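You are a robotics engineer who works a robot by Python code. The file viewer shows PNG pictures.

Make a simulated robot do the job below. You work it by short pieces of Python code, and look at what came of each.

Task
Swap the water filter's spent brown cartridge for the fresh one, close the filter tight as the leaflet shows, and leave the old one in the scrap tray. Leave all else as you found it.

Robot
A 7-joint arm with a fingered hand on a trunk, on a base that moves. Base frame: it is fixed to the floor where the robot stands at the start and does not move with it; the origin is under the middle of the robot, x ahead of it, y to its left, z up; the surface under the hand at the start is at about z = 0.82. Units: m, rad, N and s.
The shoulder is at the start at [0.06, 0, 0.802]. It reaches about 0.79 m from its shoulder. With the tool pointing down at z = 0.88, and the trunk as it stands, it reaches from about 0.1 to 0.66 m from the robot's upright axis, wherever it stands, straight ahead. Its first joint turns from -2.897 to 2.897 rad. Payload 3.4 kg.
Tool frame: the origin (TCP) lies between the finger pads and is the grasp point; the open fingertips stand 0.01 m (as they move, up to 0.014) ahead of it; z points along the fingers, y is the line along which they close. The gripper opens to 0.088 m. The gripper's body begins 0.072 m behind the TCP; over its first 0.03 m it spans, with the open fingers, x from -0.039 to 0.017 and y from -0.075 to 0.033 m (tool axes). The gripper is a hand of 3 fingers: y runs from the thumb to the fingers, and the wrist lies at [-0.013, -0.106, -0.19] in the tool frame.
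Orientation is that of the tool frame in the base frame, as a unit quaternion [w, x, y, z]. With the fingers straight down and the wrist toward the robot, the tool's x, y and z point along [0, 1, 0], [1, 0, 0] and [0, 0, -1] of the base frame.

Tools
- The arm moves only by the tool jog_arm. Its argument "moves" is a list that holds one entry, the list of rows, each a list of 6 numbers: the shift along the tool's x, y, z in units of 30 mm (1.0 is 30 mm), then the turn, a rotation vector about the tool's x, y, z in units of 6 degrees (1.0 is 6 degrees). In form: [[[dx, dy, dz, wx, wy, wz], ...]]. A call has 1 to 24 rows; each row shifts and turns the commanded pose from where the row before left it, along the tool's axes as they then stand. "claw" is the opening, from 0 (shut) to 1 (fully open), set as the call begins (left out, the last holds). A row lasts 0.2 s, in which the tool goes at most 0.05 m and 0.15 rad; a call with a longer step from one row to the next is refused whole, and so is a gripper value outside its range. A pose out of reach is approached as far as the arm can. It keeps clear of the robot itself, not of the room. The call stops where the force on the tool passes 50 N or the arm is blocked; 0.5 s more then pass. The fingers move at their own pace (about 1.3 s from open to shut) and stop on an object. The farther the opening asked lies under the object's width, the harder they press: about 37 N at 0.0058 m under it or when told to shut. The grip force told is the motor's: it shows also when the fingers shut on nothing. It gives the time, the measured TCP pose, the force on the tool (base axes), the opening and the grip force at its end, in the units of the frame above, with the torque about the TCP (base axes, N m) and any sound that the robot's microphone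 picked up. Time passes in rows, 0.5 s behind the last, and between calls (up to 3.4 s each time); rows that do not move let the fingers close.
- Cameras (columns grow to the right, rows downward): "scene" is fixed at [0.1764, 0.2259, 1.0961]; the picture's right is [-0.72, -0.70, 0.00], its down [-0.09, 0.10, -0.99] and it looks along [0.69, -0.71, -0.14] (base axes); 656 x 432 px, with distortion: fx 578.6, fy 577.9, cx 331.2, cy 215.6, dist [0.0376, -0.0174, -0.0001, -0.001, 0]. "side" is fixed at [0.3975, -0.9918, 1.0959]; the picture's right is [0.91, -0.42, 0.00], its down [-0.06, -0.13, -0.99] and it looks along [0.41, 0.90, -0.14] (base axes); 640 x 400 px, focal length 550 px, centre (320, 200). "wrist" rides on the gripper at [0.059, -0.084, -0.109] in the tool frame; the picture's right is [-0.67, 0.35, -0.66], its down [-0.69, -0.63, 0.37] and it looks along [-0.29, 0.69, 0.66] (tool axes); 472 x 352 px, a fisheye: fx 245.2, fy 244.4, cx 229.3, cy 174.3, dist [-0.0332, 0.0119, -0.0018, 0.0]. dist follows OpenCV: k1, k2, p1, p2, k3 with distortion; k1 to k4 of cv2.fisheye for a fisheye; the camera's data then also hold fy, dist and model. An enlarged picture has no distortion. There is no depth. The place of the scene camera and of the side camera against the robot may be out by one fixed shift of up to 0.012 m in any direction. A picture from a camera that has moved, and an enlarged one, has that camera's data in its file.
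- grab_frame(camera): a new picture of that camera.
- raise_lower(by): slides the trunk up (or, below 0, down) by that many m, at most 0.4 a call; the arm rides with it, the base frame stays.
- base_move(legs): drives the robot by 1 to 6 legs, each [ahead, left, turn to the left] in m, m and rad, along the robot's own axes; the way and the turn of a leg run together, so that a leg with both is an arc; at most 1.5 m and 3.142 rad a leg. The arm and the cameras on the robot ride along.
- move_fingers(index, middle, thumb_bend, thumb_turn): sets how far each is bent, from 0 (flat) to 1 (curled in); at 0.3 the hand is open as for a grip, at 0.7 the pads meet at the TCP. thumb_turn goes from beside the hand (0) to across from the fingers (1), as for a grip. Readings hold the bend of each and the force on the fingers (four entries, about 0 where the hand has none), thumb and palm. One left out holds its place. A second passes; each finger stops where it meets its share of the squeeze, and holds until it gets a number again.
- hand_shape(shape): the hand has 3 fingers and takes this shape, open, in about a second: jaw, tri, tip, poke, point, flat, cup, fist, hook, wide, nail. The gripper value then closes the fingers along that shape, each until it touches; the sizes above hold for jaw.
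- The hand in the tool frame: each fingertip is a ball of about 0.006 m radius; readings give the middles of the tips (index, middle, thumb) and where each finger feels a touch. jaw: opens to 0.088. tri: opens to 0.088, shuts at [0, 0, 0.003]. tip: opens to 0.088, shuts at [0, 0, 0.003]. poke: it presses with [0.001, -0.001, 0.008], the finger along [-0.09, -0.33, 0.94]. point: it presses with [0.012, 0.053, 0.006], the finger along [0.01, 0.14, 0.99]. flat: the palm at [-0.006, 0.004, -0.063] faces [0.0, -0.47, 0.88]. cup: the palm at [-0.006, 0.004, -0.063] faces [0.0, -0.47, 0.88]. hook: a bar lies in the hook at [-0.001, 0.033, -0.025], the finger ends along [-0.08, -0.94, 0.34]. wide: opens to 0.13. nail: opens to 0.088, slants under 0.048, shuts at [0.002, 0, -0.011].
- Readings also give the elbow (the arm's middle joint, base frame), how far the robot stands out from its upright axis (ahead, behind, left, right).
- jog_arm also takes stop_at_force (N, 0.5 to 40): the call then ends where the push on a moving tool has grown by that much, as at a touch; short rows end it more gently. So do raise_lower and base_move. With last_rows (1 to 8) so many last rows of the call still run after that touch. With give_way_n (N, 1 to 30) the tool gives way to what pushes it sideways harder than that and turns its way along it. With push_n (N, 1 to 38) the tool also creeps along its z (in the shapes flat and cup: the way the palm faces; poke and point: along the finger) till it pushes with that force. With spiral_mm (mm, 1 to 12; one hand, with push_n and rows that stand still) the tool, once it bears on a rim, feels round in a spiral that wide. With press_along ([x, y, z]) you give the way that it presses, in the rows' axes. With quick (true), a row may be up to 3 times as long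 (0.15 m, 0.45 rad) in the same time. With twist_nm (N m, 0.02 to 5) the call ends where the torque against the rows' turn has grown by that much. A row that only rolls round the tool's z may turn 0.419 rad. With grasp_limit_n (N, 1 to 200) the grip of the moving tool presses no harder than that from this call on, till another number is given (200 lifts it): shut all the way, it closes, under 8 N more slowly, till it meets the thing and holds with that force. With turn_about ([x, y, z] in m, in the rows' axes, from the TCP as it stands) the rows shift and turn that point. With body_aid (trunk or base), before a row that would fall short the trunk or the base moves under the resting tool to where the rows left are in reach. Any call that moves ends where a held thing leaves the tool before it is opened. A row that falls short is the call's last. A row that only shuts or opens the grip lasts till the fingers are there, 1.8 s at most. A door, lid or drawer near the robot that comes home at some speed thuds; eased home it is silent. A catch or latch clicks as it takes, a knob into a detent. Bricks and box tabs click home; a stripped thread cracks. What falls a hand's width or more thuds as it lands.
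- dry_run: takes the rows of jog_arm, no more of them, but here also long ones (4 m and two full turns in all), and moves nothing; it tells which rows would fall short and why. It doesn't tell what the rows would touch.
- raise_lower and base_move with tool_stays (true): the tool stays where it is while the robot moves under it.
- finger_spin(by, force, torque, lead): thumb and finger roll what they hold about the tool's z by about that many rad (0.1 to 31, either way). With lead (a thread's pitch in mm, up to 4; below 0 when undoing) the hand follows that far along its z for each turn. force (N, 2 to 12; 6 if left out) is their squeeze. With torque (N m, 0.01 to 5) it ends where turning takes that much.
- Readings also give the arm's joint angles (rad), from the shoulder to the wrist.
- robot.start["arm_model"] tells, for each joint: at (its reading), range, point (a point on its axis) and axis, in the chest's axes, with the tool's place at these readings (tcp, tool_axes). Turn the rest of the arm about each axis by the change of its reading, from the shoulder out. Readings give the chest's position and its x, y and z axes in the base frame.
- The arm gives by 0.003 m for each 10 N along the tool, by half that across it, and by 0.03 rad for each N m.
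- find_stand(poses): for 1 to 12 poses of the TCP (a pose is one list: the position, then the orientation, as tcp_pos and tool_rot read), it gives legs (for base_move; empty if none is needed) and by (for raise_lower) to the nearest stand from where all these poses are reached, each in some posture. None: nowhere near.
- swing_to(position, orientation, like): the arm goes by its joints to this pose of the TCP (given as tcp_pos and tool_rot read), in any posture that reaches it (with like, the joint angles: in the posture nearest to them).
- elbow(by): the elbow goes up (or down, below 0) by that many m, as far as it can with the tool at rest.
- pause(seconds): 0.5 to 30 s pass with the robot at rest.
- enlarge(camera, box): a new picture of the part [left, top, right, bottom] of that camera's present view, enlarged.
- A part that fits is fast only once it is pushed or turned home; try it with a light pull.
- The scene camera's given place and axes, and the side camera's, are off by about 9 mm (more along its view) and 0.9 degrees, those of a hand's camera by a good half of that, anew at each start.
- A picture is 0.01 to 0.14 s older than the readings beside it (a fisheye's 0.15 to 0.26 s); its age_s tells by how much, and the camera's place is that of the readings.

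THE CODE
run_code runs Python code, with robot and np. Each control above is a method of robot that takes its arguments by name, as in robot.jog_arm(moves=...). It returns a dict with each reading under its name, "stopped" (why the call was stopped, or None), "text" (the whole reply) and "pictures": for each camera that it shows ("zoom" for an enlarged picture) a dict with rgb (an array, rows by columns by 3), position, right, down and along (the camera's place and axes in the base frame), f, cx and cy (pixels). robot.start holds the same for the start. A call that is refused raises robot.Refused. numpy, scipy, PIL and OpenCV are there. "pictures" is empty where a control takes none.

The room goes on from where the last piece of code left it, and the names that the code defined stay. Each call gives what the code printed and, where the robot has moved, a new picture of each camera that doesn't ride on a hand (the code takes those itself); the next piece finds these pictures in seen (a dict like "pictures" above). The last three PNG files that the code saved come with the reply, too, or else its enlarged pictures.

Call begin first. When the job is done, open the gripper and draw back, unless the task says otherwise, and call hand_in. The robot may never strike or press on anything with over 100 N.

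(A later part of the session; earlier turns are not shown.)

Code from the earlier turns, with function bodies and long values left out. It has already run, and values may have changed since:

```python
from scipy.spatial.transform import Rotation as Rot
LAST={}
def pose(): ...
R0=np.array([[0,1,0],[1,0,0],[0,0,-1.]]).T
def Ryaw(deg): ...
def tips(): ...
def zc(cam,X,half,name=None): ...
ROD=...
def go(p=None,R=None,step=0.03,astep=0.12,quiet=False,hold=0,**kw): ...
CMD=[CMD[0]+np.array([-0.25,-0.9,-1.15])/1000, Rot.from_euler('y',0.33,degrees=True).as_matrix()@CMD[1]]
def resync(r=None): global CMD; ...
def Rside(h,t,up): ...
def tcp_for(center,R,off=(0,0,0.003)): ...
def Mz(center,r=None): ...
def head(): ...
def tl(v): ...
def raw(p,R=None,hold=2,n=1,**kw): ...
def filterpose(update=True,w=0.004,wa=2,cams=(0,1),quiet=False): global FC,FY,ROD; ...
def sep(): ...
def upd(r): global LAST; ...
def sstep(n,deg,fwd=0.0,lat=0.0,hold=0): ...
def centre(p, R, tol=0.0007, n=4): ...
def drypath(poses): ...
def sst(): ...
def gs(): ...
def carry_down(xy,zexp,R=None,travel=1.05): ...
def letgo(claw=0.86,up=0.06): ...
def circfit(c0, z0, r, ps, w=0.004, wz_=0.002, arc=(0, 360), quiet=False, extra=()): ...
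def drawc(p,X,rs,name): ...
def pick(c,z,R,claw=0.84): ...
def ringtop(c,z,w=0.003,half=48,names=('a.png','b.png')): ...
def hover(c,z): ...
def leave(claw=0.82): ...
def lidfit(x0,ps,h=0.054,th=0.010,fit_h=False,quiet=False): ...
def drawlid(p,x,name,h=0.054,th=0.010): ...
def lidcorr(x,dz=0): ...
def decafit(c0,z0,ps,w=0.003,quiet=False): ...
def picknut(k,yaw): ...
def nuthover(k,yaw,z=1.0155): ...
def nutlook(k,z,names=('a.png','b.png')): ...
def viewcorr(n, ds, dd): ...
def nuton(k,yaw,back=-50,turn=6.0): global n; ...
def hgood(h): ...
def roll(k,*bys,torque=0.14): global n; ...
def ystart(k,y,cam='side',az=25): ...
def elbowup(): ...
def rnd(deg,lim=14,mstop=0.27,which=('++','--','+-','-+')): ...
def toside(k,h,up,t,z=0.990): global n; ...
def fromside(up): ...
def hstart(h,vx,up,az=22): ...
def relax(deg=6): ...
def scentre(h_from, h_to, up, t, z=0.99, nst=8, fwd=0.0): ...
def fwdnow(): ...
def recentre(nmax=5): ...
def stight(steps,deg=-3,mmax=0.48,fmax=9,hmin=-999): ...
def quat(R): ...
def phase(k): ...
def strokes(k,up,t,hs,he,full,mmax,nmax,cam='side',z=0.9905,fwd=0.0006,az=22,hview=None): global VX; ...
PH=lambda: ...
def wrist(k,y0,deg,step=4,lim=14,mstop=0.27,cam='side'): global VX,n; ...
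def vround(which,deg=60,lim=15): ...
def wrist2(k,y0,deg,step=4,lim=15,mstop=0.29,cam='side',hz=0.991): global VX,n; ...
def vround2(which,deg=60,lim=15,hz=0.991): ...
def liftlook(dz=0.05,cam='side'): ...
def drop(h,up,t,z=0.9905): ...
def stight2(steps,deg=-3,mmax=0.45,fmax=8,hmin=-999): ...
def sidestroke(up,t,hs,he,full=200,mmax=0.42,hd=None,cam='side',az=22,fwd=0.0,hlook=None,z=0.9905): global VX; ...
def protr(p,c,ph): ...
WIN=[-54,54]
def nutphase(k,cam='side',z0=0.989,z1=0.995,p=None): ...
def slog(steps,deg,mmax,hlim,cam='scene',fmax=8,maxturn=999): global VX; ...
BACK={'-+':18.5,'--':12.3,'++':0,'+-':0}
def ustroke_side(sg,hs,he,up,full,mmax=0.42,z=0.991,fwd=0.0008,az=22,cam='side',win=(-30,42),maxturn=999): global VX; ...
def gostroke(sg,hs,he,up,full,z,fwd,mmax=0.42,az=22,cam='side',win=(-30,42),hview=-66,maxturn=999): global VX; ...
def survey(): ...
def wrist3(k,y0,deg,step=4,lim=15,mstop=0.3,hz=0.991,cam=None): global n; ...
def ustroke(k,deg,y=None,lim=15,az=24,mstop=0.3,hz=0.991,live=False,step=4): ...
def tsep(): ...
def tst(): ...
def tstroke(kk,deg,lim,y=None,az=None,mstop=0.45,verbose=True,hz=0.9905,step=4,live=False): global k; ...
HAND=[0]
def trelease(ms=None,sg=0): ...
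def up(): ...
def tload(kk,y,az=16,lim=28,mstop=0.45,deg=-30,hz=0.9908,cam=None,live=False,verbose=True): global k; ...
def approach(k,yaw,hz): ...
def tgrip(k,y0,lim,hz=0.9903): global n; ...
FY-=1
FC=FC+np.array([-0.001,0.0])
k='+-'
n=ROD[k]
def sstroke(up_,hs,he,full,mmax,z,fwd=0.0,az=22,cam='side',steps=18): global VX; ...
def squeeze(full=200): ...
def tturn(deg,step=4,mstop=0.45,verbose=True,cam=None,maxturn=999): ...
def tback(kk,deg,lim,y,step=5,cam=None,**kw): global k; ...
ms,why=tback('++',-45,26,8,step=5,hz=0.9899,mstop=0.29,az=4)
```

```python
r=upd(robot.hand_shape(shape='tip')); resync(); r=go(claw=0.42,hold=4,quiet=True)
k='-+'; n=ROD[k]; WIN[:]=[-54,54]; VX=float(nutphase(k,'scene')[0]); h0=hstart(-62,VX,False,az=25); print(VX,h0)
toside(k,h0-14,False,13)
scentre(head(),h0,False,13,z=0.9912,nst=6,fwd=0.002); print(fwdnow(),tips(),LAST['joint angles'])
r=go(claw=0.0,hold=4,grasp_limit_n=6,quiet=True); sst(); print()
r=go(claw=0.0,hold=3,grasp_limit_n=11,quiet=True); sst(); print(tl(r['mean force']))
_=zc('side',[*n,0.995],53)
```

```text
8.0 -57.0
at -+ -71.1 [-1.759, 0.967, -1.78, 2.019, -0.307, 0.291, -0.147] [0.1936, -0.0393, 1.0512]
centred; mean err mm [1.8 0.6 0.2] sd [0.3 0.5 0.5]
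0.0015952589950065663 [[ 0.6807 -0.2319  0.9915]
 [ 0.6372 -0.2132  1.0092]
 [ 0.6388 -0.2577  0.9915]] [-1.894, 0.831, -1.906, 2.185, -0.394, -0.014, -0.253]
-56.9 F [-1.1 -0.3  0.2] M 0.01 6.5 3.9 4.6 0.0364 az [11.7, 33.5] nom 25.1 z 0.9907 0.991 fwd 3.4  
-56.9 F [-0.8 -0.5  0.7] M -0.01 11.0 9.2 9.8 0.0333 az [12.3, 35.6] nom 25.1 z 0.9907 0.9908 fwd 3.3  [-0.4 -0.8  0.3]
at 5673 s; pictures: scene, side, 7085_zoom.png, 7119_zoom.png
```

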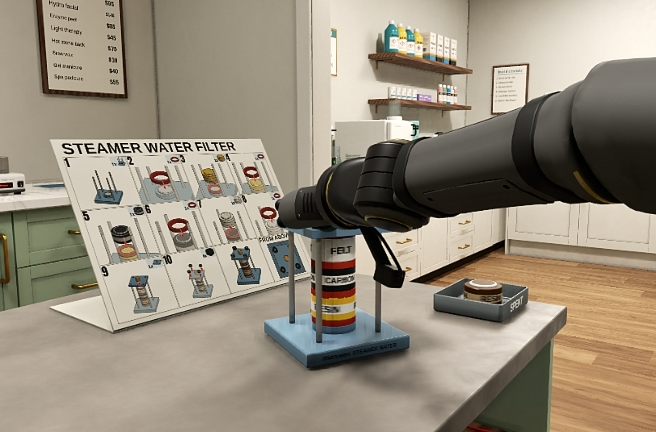

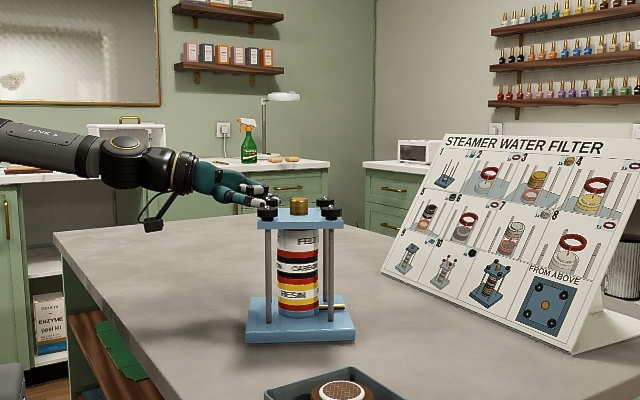

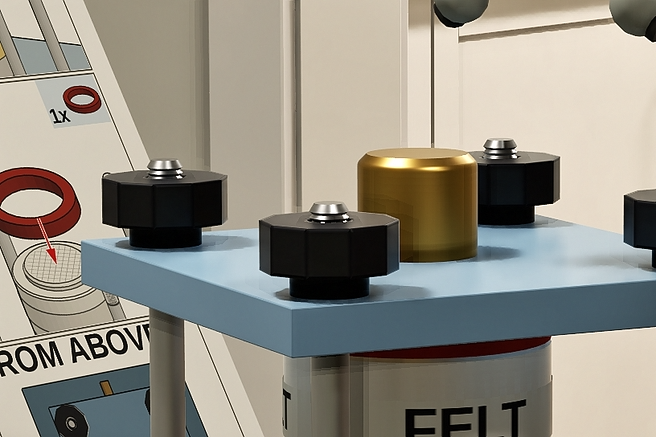

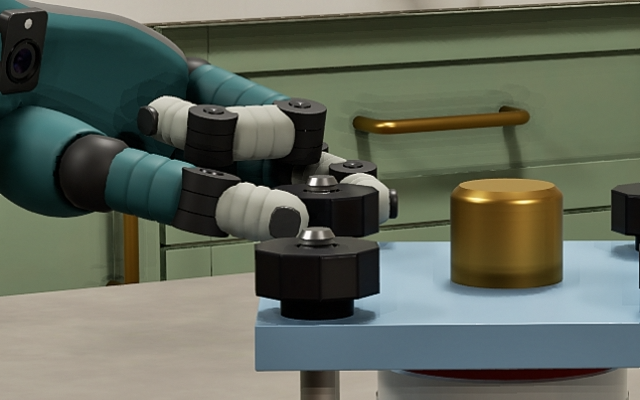

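```python
n=ROD[k]+0.0022*np.array([np.cos(np.radians(-70)),np.sin(np.radians(-70))])
v0=VX
if squeeze(200): why=slog(14,-3,0.50,-96,cam=None)
r=upd(robot.pause(seconds=0.5)); print('F',r['mean force'],r['joint angles'])
resync(); go(CMD[0]+[0,0,0.04],step=0.0125,quiet=True); WIN[:]=[-54,54]
ph=nutphase(k,'side'); VX=float(ph[0]); print(ph,'rel',round((VX-FY)%36,1),'turned',(v0-VX+6)%36-6)
```

```text
6 [-0.3 -1.   0.5] 5.2 5.8 0.0361 1.7 [0.1 1.6] [0.6, 1.0, 0.59, 1.0]
   11 [ 0.1 -0.4  0.6] 9.3 9.7 0.0345 2.1 [1.  1.3] [0.61, 1.0, 0.59, 1.0]
   19 [-1.  -0.   2.1] 16.9 17.5 0.0345 1.8 [0.9 1.1] [0.6, 1.0, 0.59, 1.0]
   27 [-2.  -1.6  2.4] 24.6 25.5 0.0341 -1.0 [2.2 2.1] [0.61, 1.0, 0.59, 1.0]
   200 [-2.  -1.6  2.6] 32.9 34.5 0.0324 -0.8 [2.3 1.2] [0.61, 1.0, 0.59, 1.0]
-57.0 F [-2.8 -1.7  2.6] M 0.12 37.2 32.9 34.5 0.0324 az [28.0, 19.2] nom 25.0 z 0.9923 0.9912 fwd -1.2  
-60: M-0.02 nut0.0(q0.0) fw-0.8 F[-1.8 -1.3  2.7] sep33.6 z2.3/2.2 ff33/34
-63: M0.08 nut0.0(q0.0) fw-0.8 F[-2.3 -1.7  2. ] sep32.0 z1.8/2.1 ff33/34
-65: M0.10 nut0.0(q0.0) fw-0.8 F[-1.6 -0.9  2.4] sep32.2 z-0.2/1.1 ff34/34
-68: M0.20 nut0.0(q0.0) fw-0.7 F[-0.  -0.8  3.3] sep32.1 z0.8/1.1 ff34/35
-71: M0.23 nut0.0(q0.0) fw-0.7 F[-0.  -2.2  2.9] sep32.1 z0.1/0.3 ff33/36
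-74: M0.22 nut0.0(q0.0) fw-0.3 F[-1.4 -1.7  4.4] sep32.1 z0.0/0.4 ff33/36
-77: M0.26 nut0.0(q0.0) fw-0.3 F[-2.  -1.8  3.7] sep32.1 z-0.0/0.3 ff33/36
-80: M0.27 nut0.0(q0.0) fw-0.4 F[-1.4 -2.9  2.8] sep32.1 z0.0/0.4 ff33/36
-83: M0.24 nut0.0(q0.0) fw-0.2 F[-2.2  0.3  3.6] sep32.1 z0.2/0.5 ff34/35
-87: M0.27 nut0.0(q0.0) fw-0.3 F[-1.6 -1.   3.3] sep32.1 z0.2/0.5 ff34/36
-89: M0.24 nut0.0(q0.0) fw-0.3 F[-1.  -1.7  4.3] sep32.1 z0.2/0.4 ff34/36
-92: M0.28 nut0.0(q0.0) fw-0.3 F[-0.6 -1.6  4.1] sep32.1 z1.2/1.4 ff33/36
-96: M0.29 nut0.0(q0.0) fw-0.8 F[-1.7 -2.5  4.6] sep32.4 z1.2/-0.4 ff33/36 range
F [-0.03, 0.26, -0.36] [-1.527, 1.061, -1.648, 1.7, -0.244, 0.733, -0.072]
(np.float64(19.0), np.float64(2.43)) rel 2.8 turned 25.0
at 5691 s; pictures: scene, side, 7146_zoom.png
```

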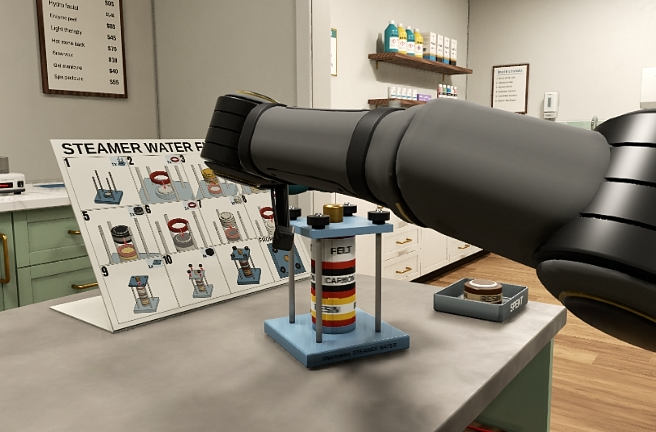

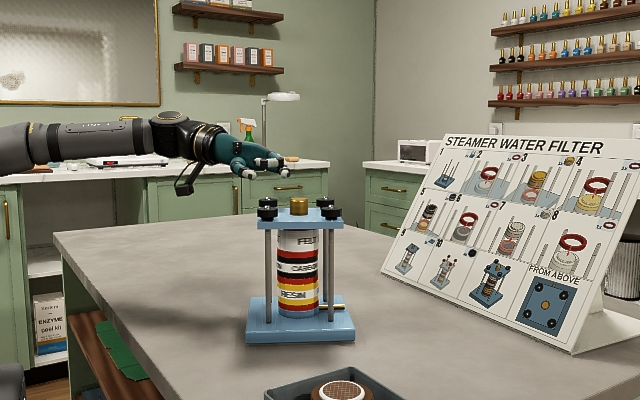

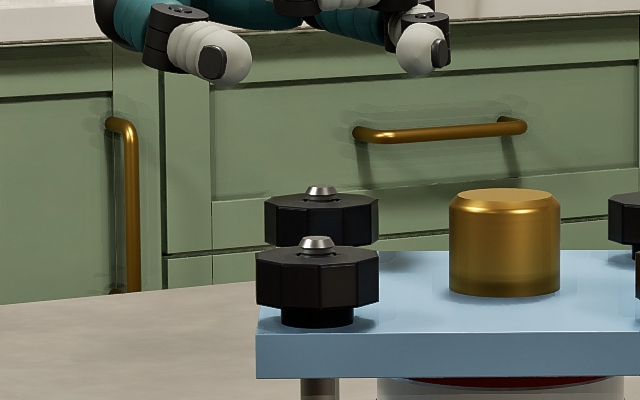

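```python
BACK['-+']=65.7-25
def dstroke(h0,he,mmax,z=0.9908,off=0.0022,hmid=-70,cam='side',steps=18,up_=False):
    global VX,n
    v0=VX; why='none'; n=ROD[k]+off*np.array([np.cos(np.radians(hmid)),np.sin(np.radians(hmid))])
    if drop(h0-14,up_,13,z):
        scentre(head(),h0,up_,13,z=z,nst=6,fwd=0.0); print(round(fwdnow()*1000,1),((tips()[[0,2],2]-0.99)*1000).round(1),LAST['joint angles'])
        if squeeze(200): why=slog(steps,-3,mmax,he,cam=None)
    r=upd(robot.pause(seconds=0.5)); print('F',r['mean force'])
    resync(); go(CMD[0]+[0,0,0.04],step=0.0125,quiet=True); WIN[:]=[-54,54]
    ph=nutphase(k,cam); VX=float(ph[0]); print(ph,'rel',round((VX-FY)%36,1),'turned',(v0-VX+4)%36-4); return why
why=dstroke(-48,-97,0.50)
```

```text
centred; mean err mm [ 1.4  0.  -1. ] sd [0.1 0.1 0.3]
0.6 [2.3 1.5] [-1.981, 0.728, -2.011, 2.272, -0.468, -0.206, -0.337]
   6 [-0.1  0.2  0.2] 5.7 5.1 0.0365 0.8 [1.9 2.6] [0.59, 0.99, 0.59, 1.0]
   11 [-0.8  0.4  0.7] 11.1 10.4 0.0357 1.1 [2.2 1.1] [0.6, 1.0, 0.6, 1.0]
   19 [-1.1  0.4  2. ] 18.7 18.7 0.0329 0.2 [1.7 1.9] [0.6, 1.0, 0.6, 1.0]
   27 [-1.6  0.4  3.3] 25.0 24.9 0.0329 0.9 [1.6 1.8] [0.6, 1.0, 0.6, 1.0]
   200 [-2.3 -0.3  4.8] 32.5 33.4 0.0309 1.4 [1.2 1.5] [0.6, 1.0, 0.6, 1.0]
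-47.9 F [-2.6 -0.5  5.4] M -0.14 36.8 32.5 33.4 0.0309 az [16.5, 23.3] nom 23.1 z 0.9912 0.9915 fwd 0.8  
-50: M0.24 nut0.0(q0.0) fw1.4 F[-1.4  0.9  6.2] sep30.9 z1.3/1.2 ff32/33
-54: M0.05 nut0.0(q0.0) fw1.4 F[-3.3  1.4  3.6] sep32.0 z1.5/1.5 ff32/31
-57: M0.14 nut0.0(q0.0) fw0.7 F[-2.1  0.   4.3] sep32.0 z1.6/1.6 ff32/31
-60: M0.22 nut0.0(q0.0) fw0.7 F[-2.7  0.7  3.5] sep32.0 z1.4/1.4 ff33/32
-62: M0.27 nut0.0(q0.0) fw0.8 F[-1.6  2.4  2.9] sep32.0 z0.4/0.4 ff34/32
-66: M0.31 nut0.0(q0.0) fw-0.3 F[-2.8  0.9  3.3] sep32.0 z0.4/0.4 ff34/33
-68: M0.27 nut0.0(q0.0) fw-0.1 F[0.2 1.  2.8] sep32.0 z0.7/0.7 ff34/34
-71: M0.29 nut0.0(q0.0) fw-0.0 F[-2.1  1.3  2.2] sep32.0 z0.5/0.5 ff34/34
-74: M0.26 nut0.0(q0.0) fw-0.1 F[-1.2 -0.6  2.8] sep31.8 z1.5/0.8 ff34/34
-78: M0.33 nut0.0(q0.0) fw-0.2 F[-1.6 -0.7  2.7] sep32.7 z1.0/0.8 ff34/34
-80: M0.33 nut0.0(q0.0) fw-0.2 F[-1.6 -0.4  2.5] sep32.7 z1.0/0.8 ff35/35
-83: M0.30 nut0.0(q0.0) fw-0.2 F[-2.  -1.2  3.4] sep31.4 z0.7/0.9 ff35/35
-86: M0.35 nut0.0(q0.0) fw-0.2 F[-0.4 -0.4  3.2] sep31.4 z0.8/1.1 ff35/36
-89: M0.37 nut0.0(q0.0) fw-0.1 F[-1.8 -1.6  2.6] sep31.4 z0.7/1.0 ff35/37
-92: M0.32 nut0.0(q0.0) fw-0.7 F[-0.8 -2.   2.2] sep31.4 z0.8/1.0 ff35/38
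-95: M0.35 nut0.0(q0.0) fw-0.6 F[-2.2 -1.3  3.8] sep31.4 z0.7/1.0 ff35/36 range
F [0.38, -0.09, -0.09]
(np.float64(26.0), np.float64(2.36)) rel 9.8 turned 29.0
at 5724 s; pictures: scene, side, 7192_zoom.png
```

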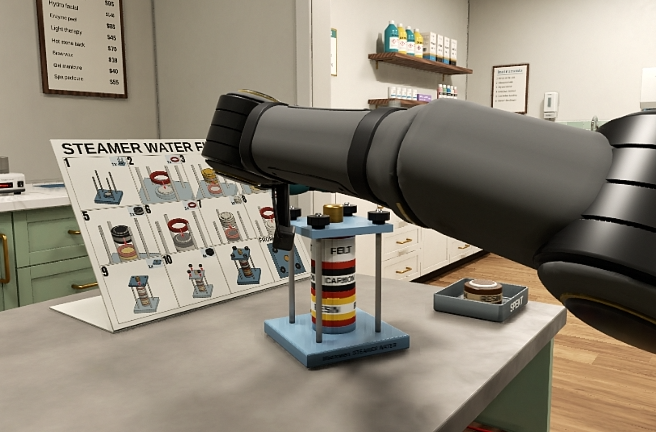

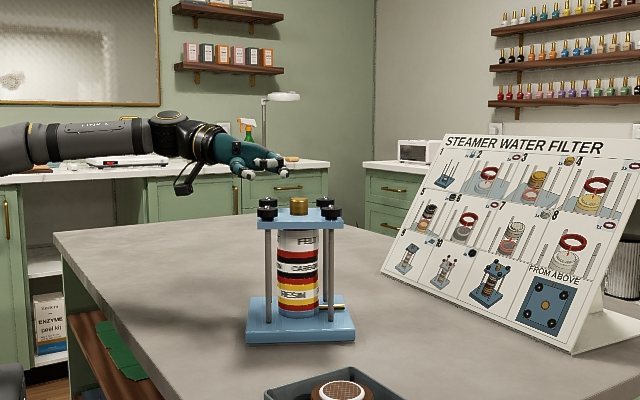

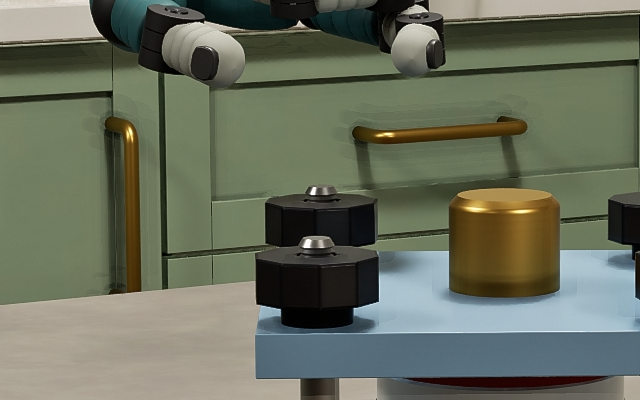

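```python
BACK['-+']=11.7
why=dstroke(-73,-101,0.53,hmid=-85,off=0.002)
```

```text
centred; mean err mm [-1.2 -0.7  0.6] sd [0.4 0.2 0.2]
0.0 [0.4 0.2] [-1.735, 0.97, -1.766, 1.986, -0.305, 0.333, -0.138]
   6 [-0.  -0.5  0.6] 5.0 5.6 0.0355 0.4 [2.1 2.3] [0.6, 1.0, 0.6, 1.0]
   11 [-0.7 -1.1  1.5] 9.7 10.8 0.0336 0.5 [2.1 1.9] [0.6, 1.0, 0.61, 1.0]
   19 [-2.3 -1.6  2.1] 18.3 18.1 0.0328 2.2 [-0.5  1.9] [0.61, 1.0, 0.61, 1.0]
   27 [-4.2 -1.2  4.5] 24.8 25.4 0.0326 1.3 [ 0.4 -0.8] [0.61, 1.0, 0.61, 1.0]
squeeze aborted at 27 -73.0 F [-3.1 -0.9  5.6] M -0.03 27.2 24.8 25.4 0.0326 az [23.5, 30.5] nom 27.0 z 0.9904 0.9892 fwd 1.0  
F [0.2, 0.15, 0.01]
(np.float64(26.0), np.float64(2.39)) rel 9.8 turned 0.0
at 5744 s; pictures: scene, side, 7219_zoom.png
```

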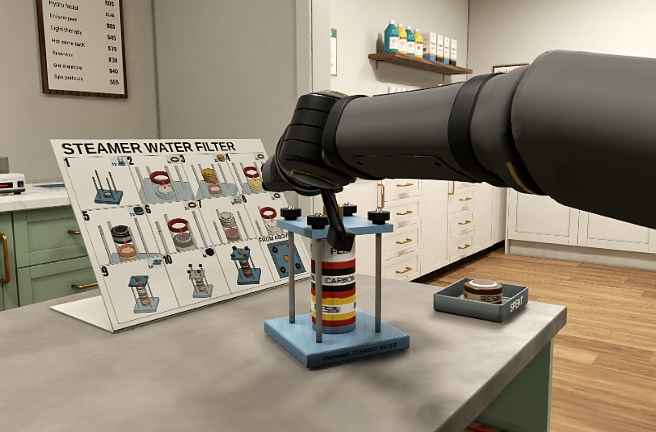

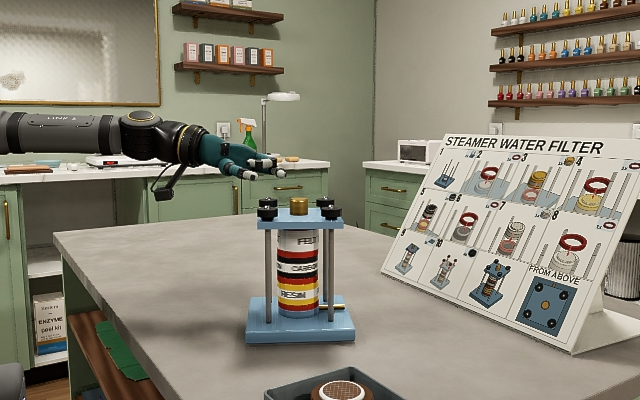

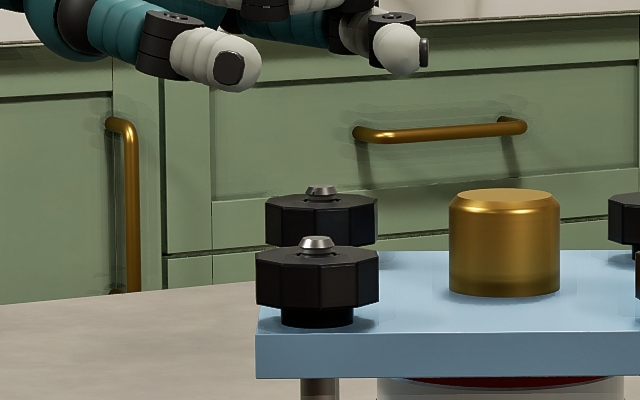

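```python
why=dstroke(-74,-101,0.53,hmid=-85,off=0.0014,z=0.9912)
```

```text
centred; mean err mm [-0.9  0.4 -0.2] sd [0.4 0.3 0.4]
0.2 [-0.1  1. ] [-1.726, 0.969, -1.758, 1.972, -0.321, 0.36, -0.117]
   6 [-0.3  0.   0.1] 4.8 4.7 0.0351 2.5 [1.  0.7] [0.6, 1.0, 0.58, 1.0]
   11 [-0.2 -0.1  1.2] 9.2 9.7 0.0343 3.0 [1. 1.] [0.61, 1.0, 0.58, 1.0]
   19 [-0.2 -1.4  3. ] 0.1 0.0 0.0273 -1.1 [-4.7  2.2] [0.7, 0.94, 0.66, 1.0]
squeeze aborted at 19 -73.9 F [ 7.  -1.8  1.7] M 0.23 0.1 0.1 0.0 0.0273 az [13.5, 24.8] nom 26.1 z 0.9853 0.9922 fwd -1.8  
F [0.38, -0.33, -0.19]
(np.float64(16.5), np.float64(1.87)) rel 0.3 turned 9.5
at 5764 s; pictures: scene, side, 7245_zoom.png
```

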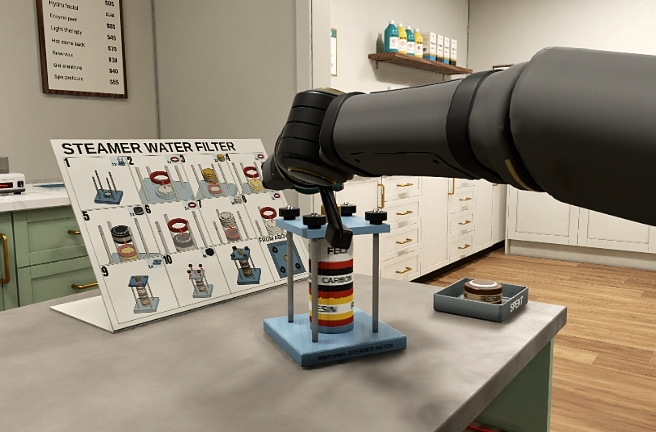

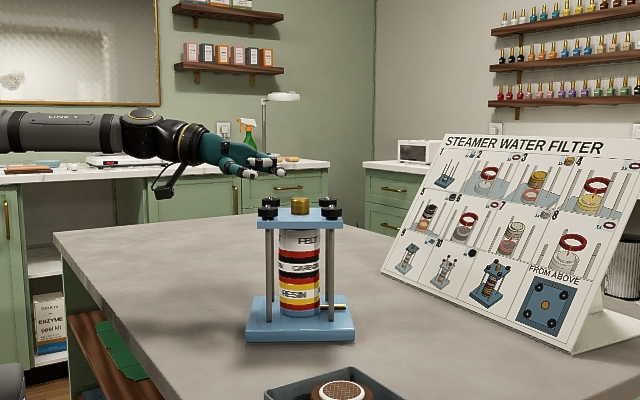

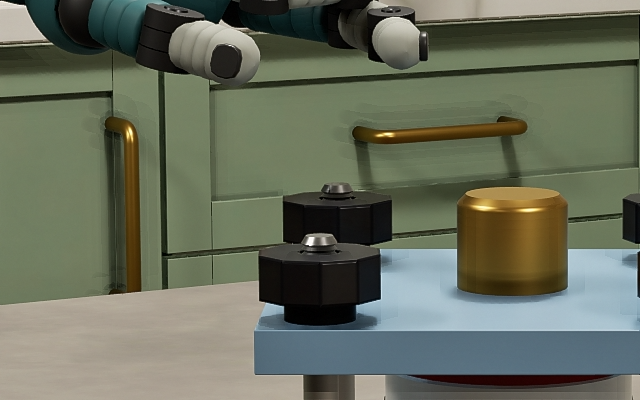

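```python
resync(); go(CMD[0]+[0,0,-0.01],quiet=True); fromside(False); print(LAST['joint angles'],LAST['elbow'])
FY-=2; FC=FC+np.array([0.003,0.001]); filterpose(w=0.004,wa=3); filterpose(w=0.002,wa=1)
print('from start',(FC-[0.6923,-0.2926])*1000,FY+6.9); survey()
```

```text
!! ['out of reach, approached as far as the arm can: row 1']
[-1.199, 0.068, -1.414, 1.407, 0.204, 1.094, -0.227] [0.2376, -0.2449, 1.1587]
filter [ 0.6865 -0.2967] -21.92 score 72.5 shift mm [-0.31  0.28]
filter [ 0.6865 -0.2967] -21.92 score 72.73 shift mm [-0.  0.]
from start [-5.8246 -4.066 ] -15.019112729680108
-- abs (np.float64(0.0), np.float64(3.54)) rel 21.9 (array([986.73, 986.82]), 1000.83, np.float64(14.06))
-+ abs (np.float64(0.0), np.float64(3.19)) rel 21.9 (array([986.76, 986.77]), 999.98, np.float64(13.22))
+- abs (np.float64(9.5), np.float64(3.41)) rel 31.4 (array([986.52, 986.74]), 1001.12, np.float64(14.49))
++ abs (np.float64(16.0), np.float64(3.46)) rel 1.9 (array([986.7 , 986.65]), 1000.15, np.float64(13.47))
at 5773 s; pictures: scene, side, 7259_zoom.png, 7260_zoom.png, 7261_zoom.png
```

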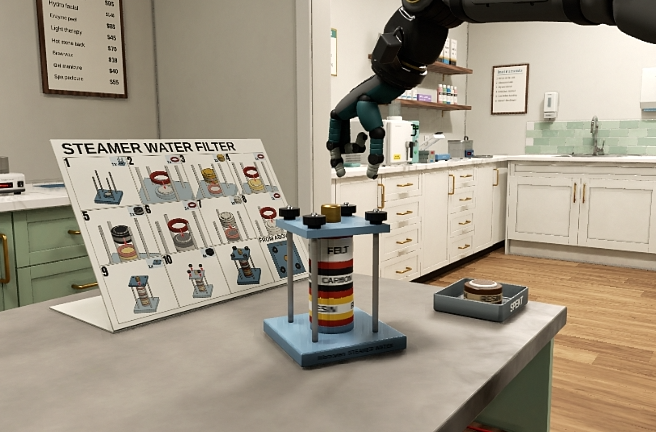

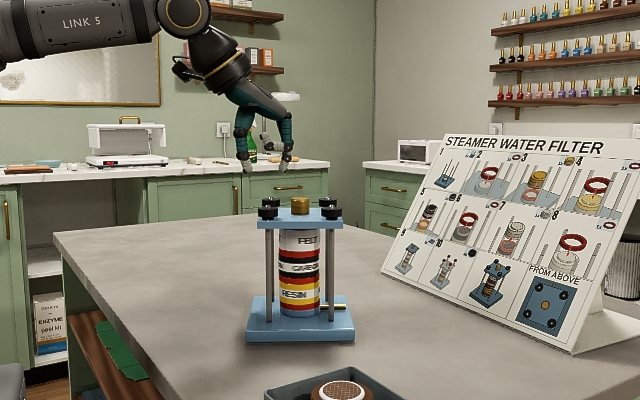

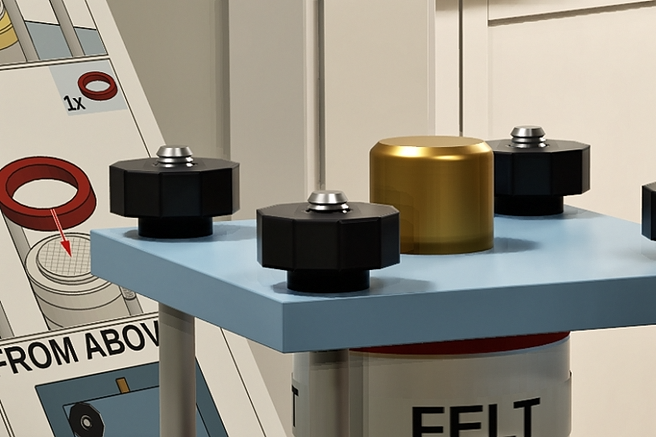

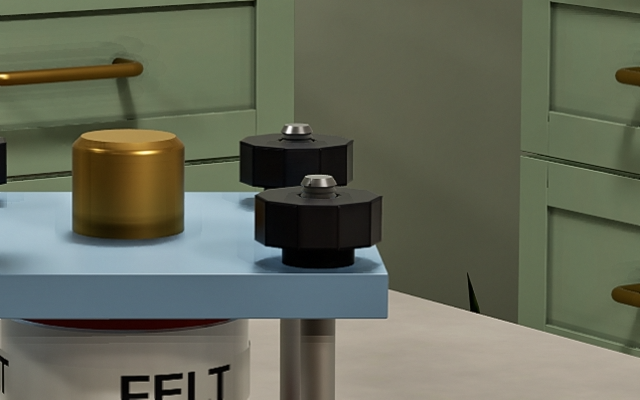

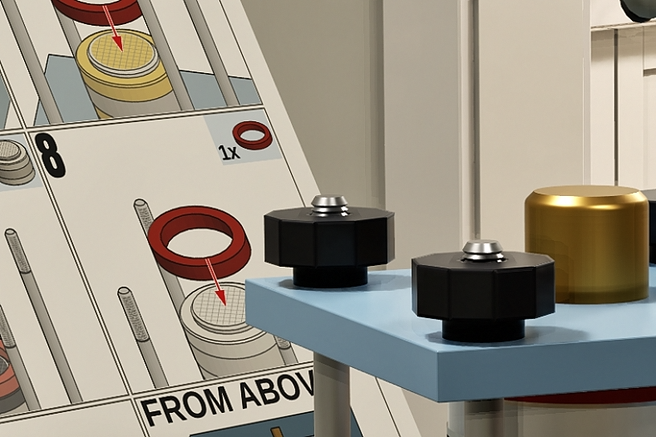

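```python
BACK['-+']=25
k='+-'; n=ROD[k]; Rg=Rside(74,34,True); d=np.array([np.cos(np.radians(74)),np.sin(np.radians(74))])
Pg=np.array([*(n+0.003*d),0.864]); Pa=np.array([*(n-0.04*d),0.864]); Ph=np.array([*(n-0.06*d),1.03])
u=np.array([np.cos(np.radians(30)),np.sin(np.radians(30))]); Pe=Pg+np.array([*(0.04*u),0])
print(drypath([(np.array([0.64,-0.35,1.05]),Ryaw(30)),(Ph,Rg),(Pa,Rg),(Pg,Rg),(Pe,Rg),(Pe-np.array([*(0.04*d),0]),Rg)]))
go([0.64,-0.35,1.05],Ryaw(30),astep=0.1,quiet=True,claw=0.3); go(Ph,Rg,astep=0.1,quiet=True); resync()
r=go(Pa+[0,0,0.03],Rg,step=0.015,stop_at_force=5,quiet=True); print(r['stopped'],r['tcp_pos'],r['elbow'],r['joint angles'])
```

```text
every row is in reach
fingertips at the last pose, as now bent (base frame): [[0.759, -0.37, 0.862], [0.722, -0.401, 0.879], [0.712, -0.356, 0.862]]
None [0.6993, -0.3895, 0.893] [0.3747, -0.2852, 1.0925] [0.038, 0.648, -0.813, 1.578, 1.662, 1.349, -0.763]
at 5785 s; pictures: scene, side
```

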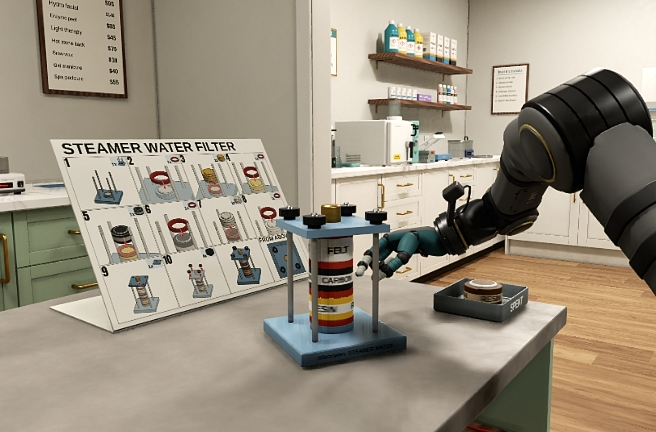

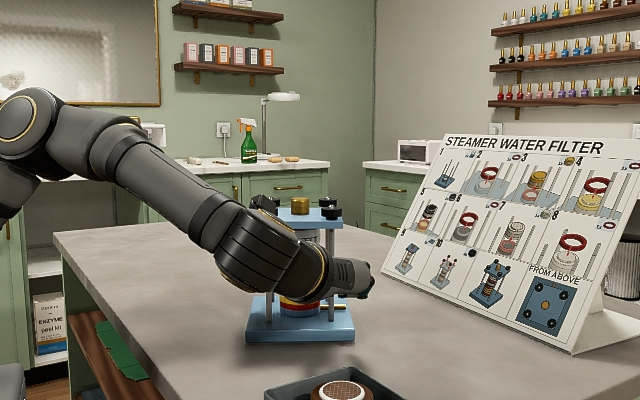

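```python
r=go(Pa,Rg,step=0.008,stop_at_force=5,quiet=True); centre(Pa,Rg,n=2)
r=go(Pg,Rg,step=0.006,stop_at_force=4,quiet=True); print(r['stopped'],r['tcp_pos'],r['ft_force'])
if not r['stopped']:
    r=go(claw=0.0,hold=5,grasp_limit_n=8,quiet=True); r=go(claw=0.0,hold=2,grasp_limit_n=20,quiet=True); print(r['ft_force'],r['finger forces'],sep())
    for i in range(10):
        r=raw(CMD[0]+np.array([*(0.0035*u),0]),hold=0); print(i,r['tcp_pos'],r['ft_force'],r['finger forces'][0],r['finger forces'][4],sep())
        if r['stopped'] or np.linalg.norm(r['ft_force'])>24 or max(r['finger forces'][0],r['finger forces'][4])<3: break
```

```text
None [0.7119, -0.3474, 0.8626] [0.8, 0.4, 0.1]
[2.1, 3.8, 0.3] [20.0, 0.0, 0.0, 0.1, 17.7, 0.0] 0.0052
0 [0.7138, -0.3452, 0.8615] [-2.8, 2.4, -0.4] 3.3 21.8 0.0056
1 [0.7158, -0.3448, 0.8625] [-4.6, 1.7, 0.1] 4.9 21.7 0.0065
2 [0.7176, -0.3428, 0.8624] [-9.7, 2.0, 0.5] 3.6 23.2 0.0061
3 [0.7178, -0.3419, 0.8633] [-15.8, 1.3, 0.4] 2.0 8.8 0.0061
4 [0.7196, -0.3391, 0.8636] [-17.2, 0.7, 2.7] 3.5 16.0 0.0072
5 [0.7241, -0.3331, 0.8621] [-16.2, 9.1, 0.7] 2.8 20.6 0.0131
6 [0.728, -0.3326, 0.8612] [-18.8, 7.4, 1.2] 0.0 22.4 0.0131
7 [0.7306, -0.3314, 0.8622] [-15.5, 6.4, -0.4] 0.0 25.4 0.017
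8 [0.7329, -0.3304, 0.8617] [-16.1, 5.0, -1.6] 0.0 26.6 0.0162
9 [0.7372, -0.3297, 0.8618] [-15.9, 1.8, -2.0] 0.0 26.1 0.0162
at 5802 s; pictures: scene, side
```

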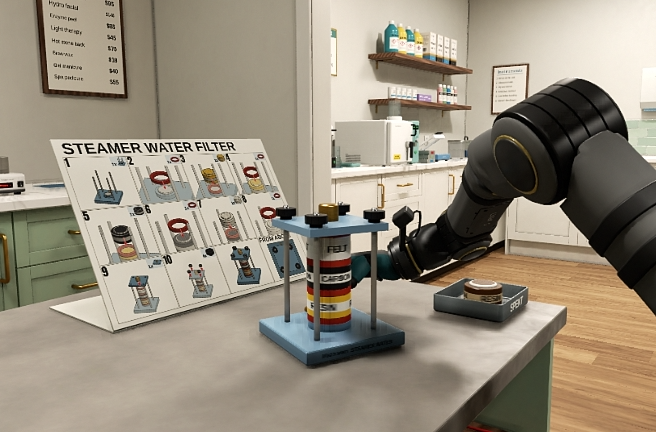

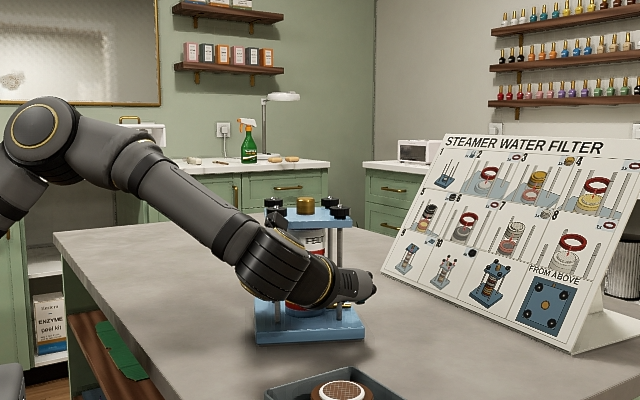

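```python
r=raw(CMD[0]+np.array([-0.006,0,0]),hold=1); print(r['ft_force'])
r=go(claw=0.12,hold=2,quiet=True); print(r['ft_force']); r=raw(CMD[0]+np.array([-0.004,0,0]),hold=1); r=go(claw=0.36,hold=3,quiet=True); resync(); print(LAST['ft_force'],tips())
r=go(CMD[0]-np.array([*(0.065*d),-0.004]),step=0.008,stop_at_force=4,quiet=True); print(r['stopped'],r['ft_force'])
if not r['stopped']:
    r=go(CMD[0]-np.array([*(0.015*d),0])+[0,0,0.17],step=0.02,quiet=True)
    go([0.64,-0.35,1.05],Ryaw(30),astep=0.1,quiet=True,claw=0.42); go([0.63,-0.29,1.05],R0,astep=0.1,quiet=True); upd(robot.elbow(by=0.15)); resync(); print(LAST['joint angles'])
    FC=FC+np.array([0.007,-0.002]); FY+=9
    filterpose(w=0.007,wa=5); filterpose(w=0.002,wa=1)
    print('from start',(FC-[0.6923,-0.2926])*1000,FY+6.9); survey()
```

```text
[-0.8, 0.8, -1.9]
[0.9, -0.4, -0.2]
[5.6, -4.9, 1.0] [[ 0.7565 -0.3381  0.8602]
 [ 0.7197 -0.3705  0.879 ]
 [ 0.7155 -0.3282  0.862 ]]
None [0.3, -0.7, 0.2]
   !! ['out of reach, approached as far as the arm can: row 1']
[-1.103, -0.077, -1.178, 1.447, -0.01, 1.082, -0.098]
filter [ 0.6934 -0.2996] -16.62 score 73.91 shift mm [-0.04 -0.91]
filter [ 0.6934 -0.2996] -16.61 score 73.87 shift mm [-0.  0.]
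from start [ 1.1347 -6.9709] -9.71371411399321
-- abs (np.float64(6.0), np.float64(3.42)) rel 22.6 (array([986.82, 986.87]), 1000.88, np.float64(14.04))
-+ abs (np.float64(5.5), np.float64(3.5)) rel 22.1 (array([986.83, 986.81]), 1000.01, np.float64(13.19))
+- abs (np.float64(15.0), np.float64(3.27)) rel 31.6 (array([986.58, 986.68]), 1001.13, np.float64(14.5))
++ abs (np.float64(21.0), np.float64(3.59)) rel 1.6 (array([986.68, 986.67]), 1000.16, np.float64(13.49))
at 5822 s; pictures: scene, side, 7303_zoom.png, 7304_zoom.png, 7305_zoom.png
```

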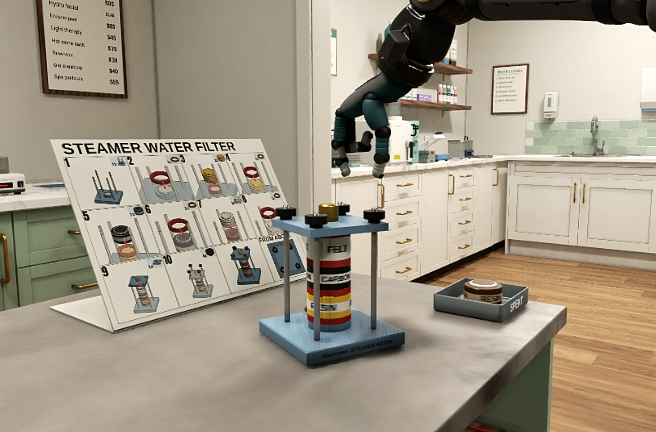

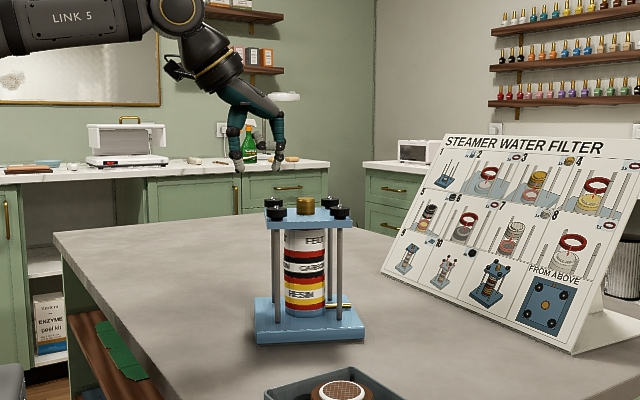

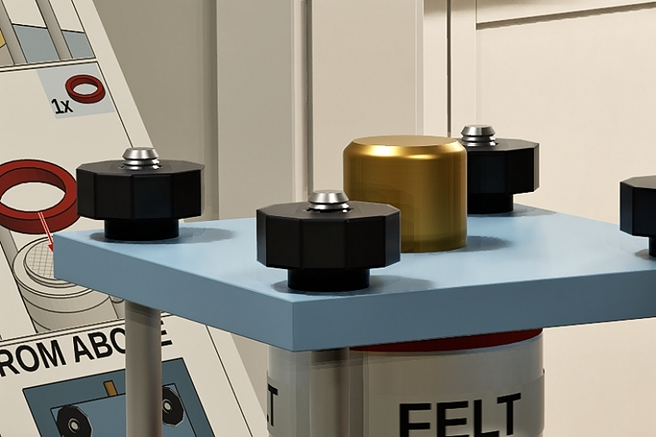

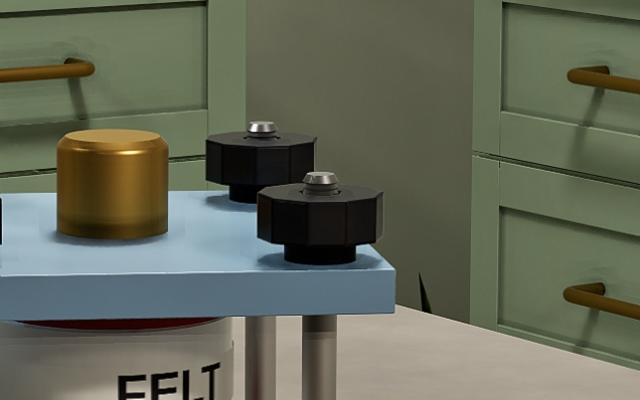

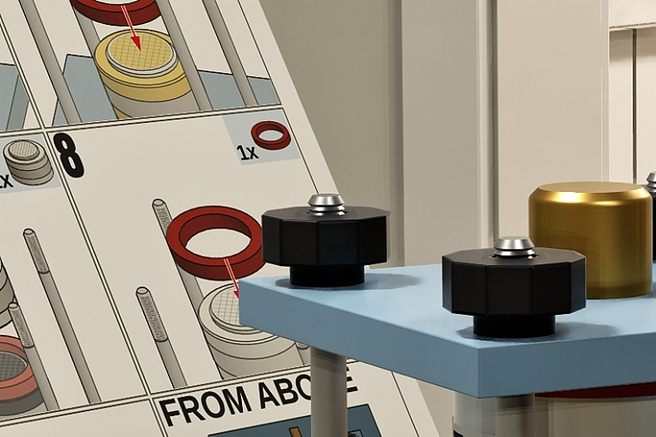

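```python
def squeeze(full=200):
    for lim,hold in ((6,4),(11,2),(19,2),(27,2),(full,2)):
        if lim>full: break
        r=go(claw=0.0,hold=hold,grasp_limit_n=lim,quiet=True); ff=r['finger forces']; F=tl(r['mean force']); fw=fwdnow(); T=tips()
        print('  ',lim,F,ff[0],ff[4],sep(),round(fw*1000,1),((T[[0,2],2]-0.99)*1000).round(1),r['bend'])
        bad=r['stopped'] or min(ff[0],ff[4])<0.5*min(lim,37) or sep()<(0.0320 if lim<=11 else 0.0303) or abs(F[2])>(4 if lim<20 else 7) or abs(fw)>0.004 or abs(F[0])>5 or max(T[0,2],T[2,2])>0.9945
        if bad:
            print('squeeze aborted at',lim,end=' '); sst(); print(); go(claw=0.42,hold=2,quiet=True); resync(); return False
        if lim==27 and F[2]>4 and fw>0: sstep(n,0,fwd=-0.0008)
        if lim==full: break
    sst(); print(); return True
k='-+'; n=ROD[k]; WIN[:]=[-54,54]; VX=float(nutphase(k,'scene')[0]); h0=hstart(-62,VX,False,az=24); print(VX,h0)
go([0.64,-0.25,1.06],Ryaw(-20),astep=0.1,quiet=True); Rm=Rside(h0-14,50,False); go(tcp_for([n[0]-0.02,n[1],1.05],Rm),Rm,astep=0.1,quiet=True)
Rg=Rside(h0-14,13,False); go(tcp_for([*n,1.025],Rg),Rg,astep=0.1,quiet=True); resync()
why=dstroke(h0,-98,0.53,hmid=-75,off=0.002,z=0.9912)
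```

```text
5.0 -61.0
centred; mean err mm [-0.4  0.8  0.3] sd [0.6 0.6 0.8]
0.9 [1.4 1.1] [-1.262, -0.11, -0.846, 2.122, -1.84, 0.862, 0.614]
   6 [-0.1 -0.1  0.9] 6.1 6.5 0.0351 1.6 [0.9 1.3] [0.6, 0.99, 0.61, 1.0]
   11 [-0.8 -0.6  2.7] 10.9 11.3 0.0342 2.2 [0.7 0.3] [0.6, 1.0, 0.61, 1.0]
   19 [-0.6 -0.6  3.4] 17.4 18.3 0.0324 2.6 [0.9 0.8] [0.61, 1.0, 0.61, 1.0]
   27 [-0.7 -0.8  3.9] 24.0 24.6 0.0324 3.0 [1.  0.9] [0.61, 1.0, 0.61, 1.0]
   200 [-1.3 -1.5  4.8] 31.9 33.7 0.0316 4.5 [1.4 1.5] [0.61, 1.0, 0.61, 1.0]
squeeze aborted at 200 -60.9 F [-0.6 -2.1  4.8] M -0.02 37.1 31.9 33.7 0.0316 az [9.2, 2.6] nom 24.1 z 0.9914 0.9915 fwd 4.0  
F [-0.2, 0.24, -0.14]
(np.float64(5.0), np.float64(2.69)) rel 21.6 turned 0.0
at 5848 s; pictures: scene, side, 7307_zoom.png, 7336_zoom.png
```

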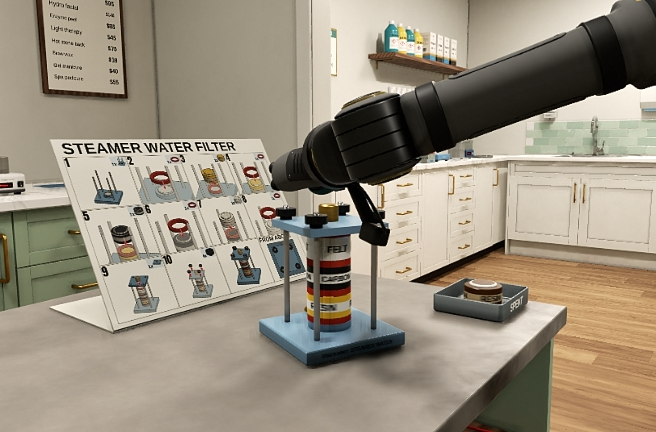

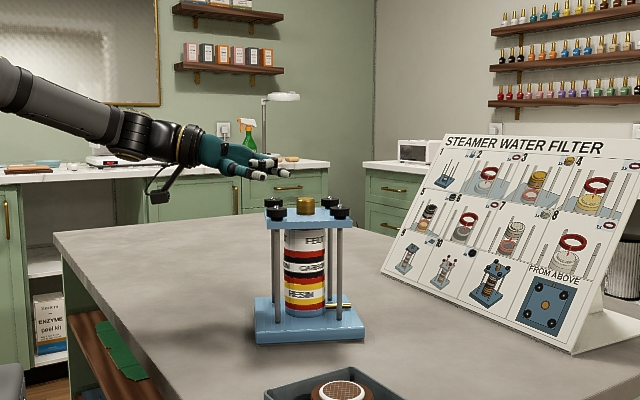

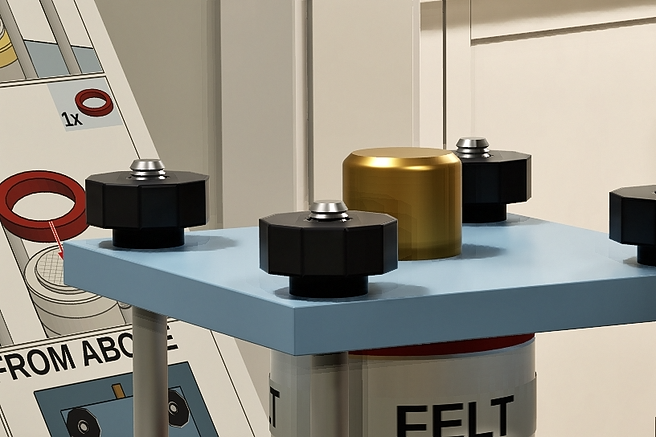

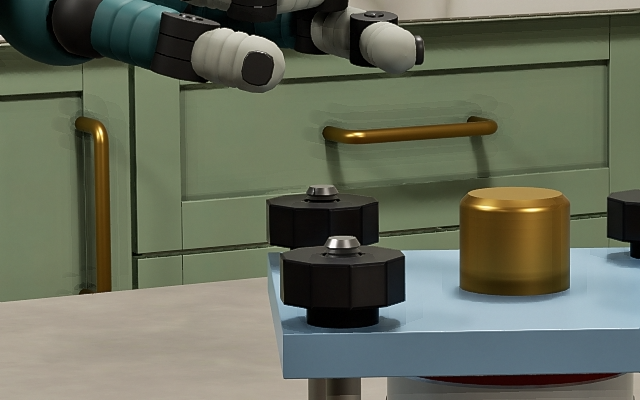

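```python
def squeeze(full=200):
    for lim,hold in ((6,4),(11,2),(19,2),(27,2),(full,2)):
        if lim>full: break
        r=go(claw=0.0,hold=hold,grasp_limit_n=lim,quiet=True); ff=r['finger forces']; F=tl(r['mean force']); fw=fwdnow(); T=tips()
        print('  ',lim,F,ff[0],ff[4],sep(),round(fw*1000,1),((T[[0,2],2]-0.99)*1000).round(1),r['bend'])
        bad=r['stopped'] or min(ff[0],ff[4])<0.5*min(lim,37) or sep()<(0.0320 if lim<=11 else 0.0303) or abs(F[2])>(4.5 if lim<20 else 7) or fw>0.0055 or fw<-0.0035 or abs(F[0])>5 or max(T[0,2],T[2,2])>0.9945
        if bad:
            print('squeeze aborted at',lim,end=' '); sst(); print(); go(claw=0.42,hold=2,quiet=True); resync(); return False
        if lim>=27 and F[2]>2 and fw>0.002: sstep(n,0,fwd=-0.001)
        if lim==full: break
    sst(); print(); return True
why=dstroke(-61,-98,0.53,hmid=-75,off=0.0012,z=0.9912)
```

```text
centred; mean err mm [ 0.3  0.1 -1.1] sd [0.3 0.6 0.3]
0.9 [2.  1.7] [-1.215, -0.099, -0.801, 2.122, -1.836, 0.86, 0.621]
   6 [-0.   0.4  0.7] 6.3 5.5 0.0341 1.5 [1.6 1.4] [0.59, 0.98, 0.59, 1.0]
   11 [-0.9  0.9  1.4] 11.0 10.2 0.0343 0.8 [0.8 0.4] [0.6, 1.0, 0.6, 1.0]
   19 [-1.8  0.5  2.8] 18.7 17.3 0.0331 1.2 [-0.4 -0.3] [0.6, 1.0, 0.61, 1.0]
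   27 [-1.6  0.8  4.2] 25.6 25.0 0.0325 2.6 [0.8 0.1] [0.6, 1.0, 0.61, 1.0]
   200 [-2.5 -0.2  5.5] 32.5 33.5 0.0321 3.2 [2.3 1.5] [0.6, 1.0, 0.61, 1.0]
-60.8 F [-1.2 -1.2  7.3] M -0.07 36.8 32.4 33.4 0.0321 az [12.0, 31.5] nom 24.2 z 0.9925 0.9918 fwd 2.6  
-63: M0.17 F[-2.8 -1.3  8. ] force
F [-0.05, -0.08, -0.09]
(np.float64(4.5), np.float64(2.54)) rel 21.1 turned 0.5
at 5871 s; pictures: scene, side, 7366_zoom.png
```

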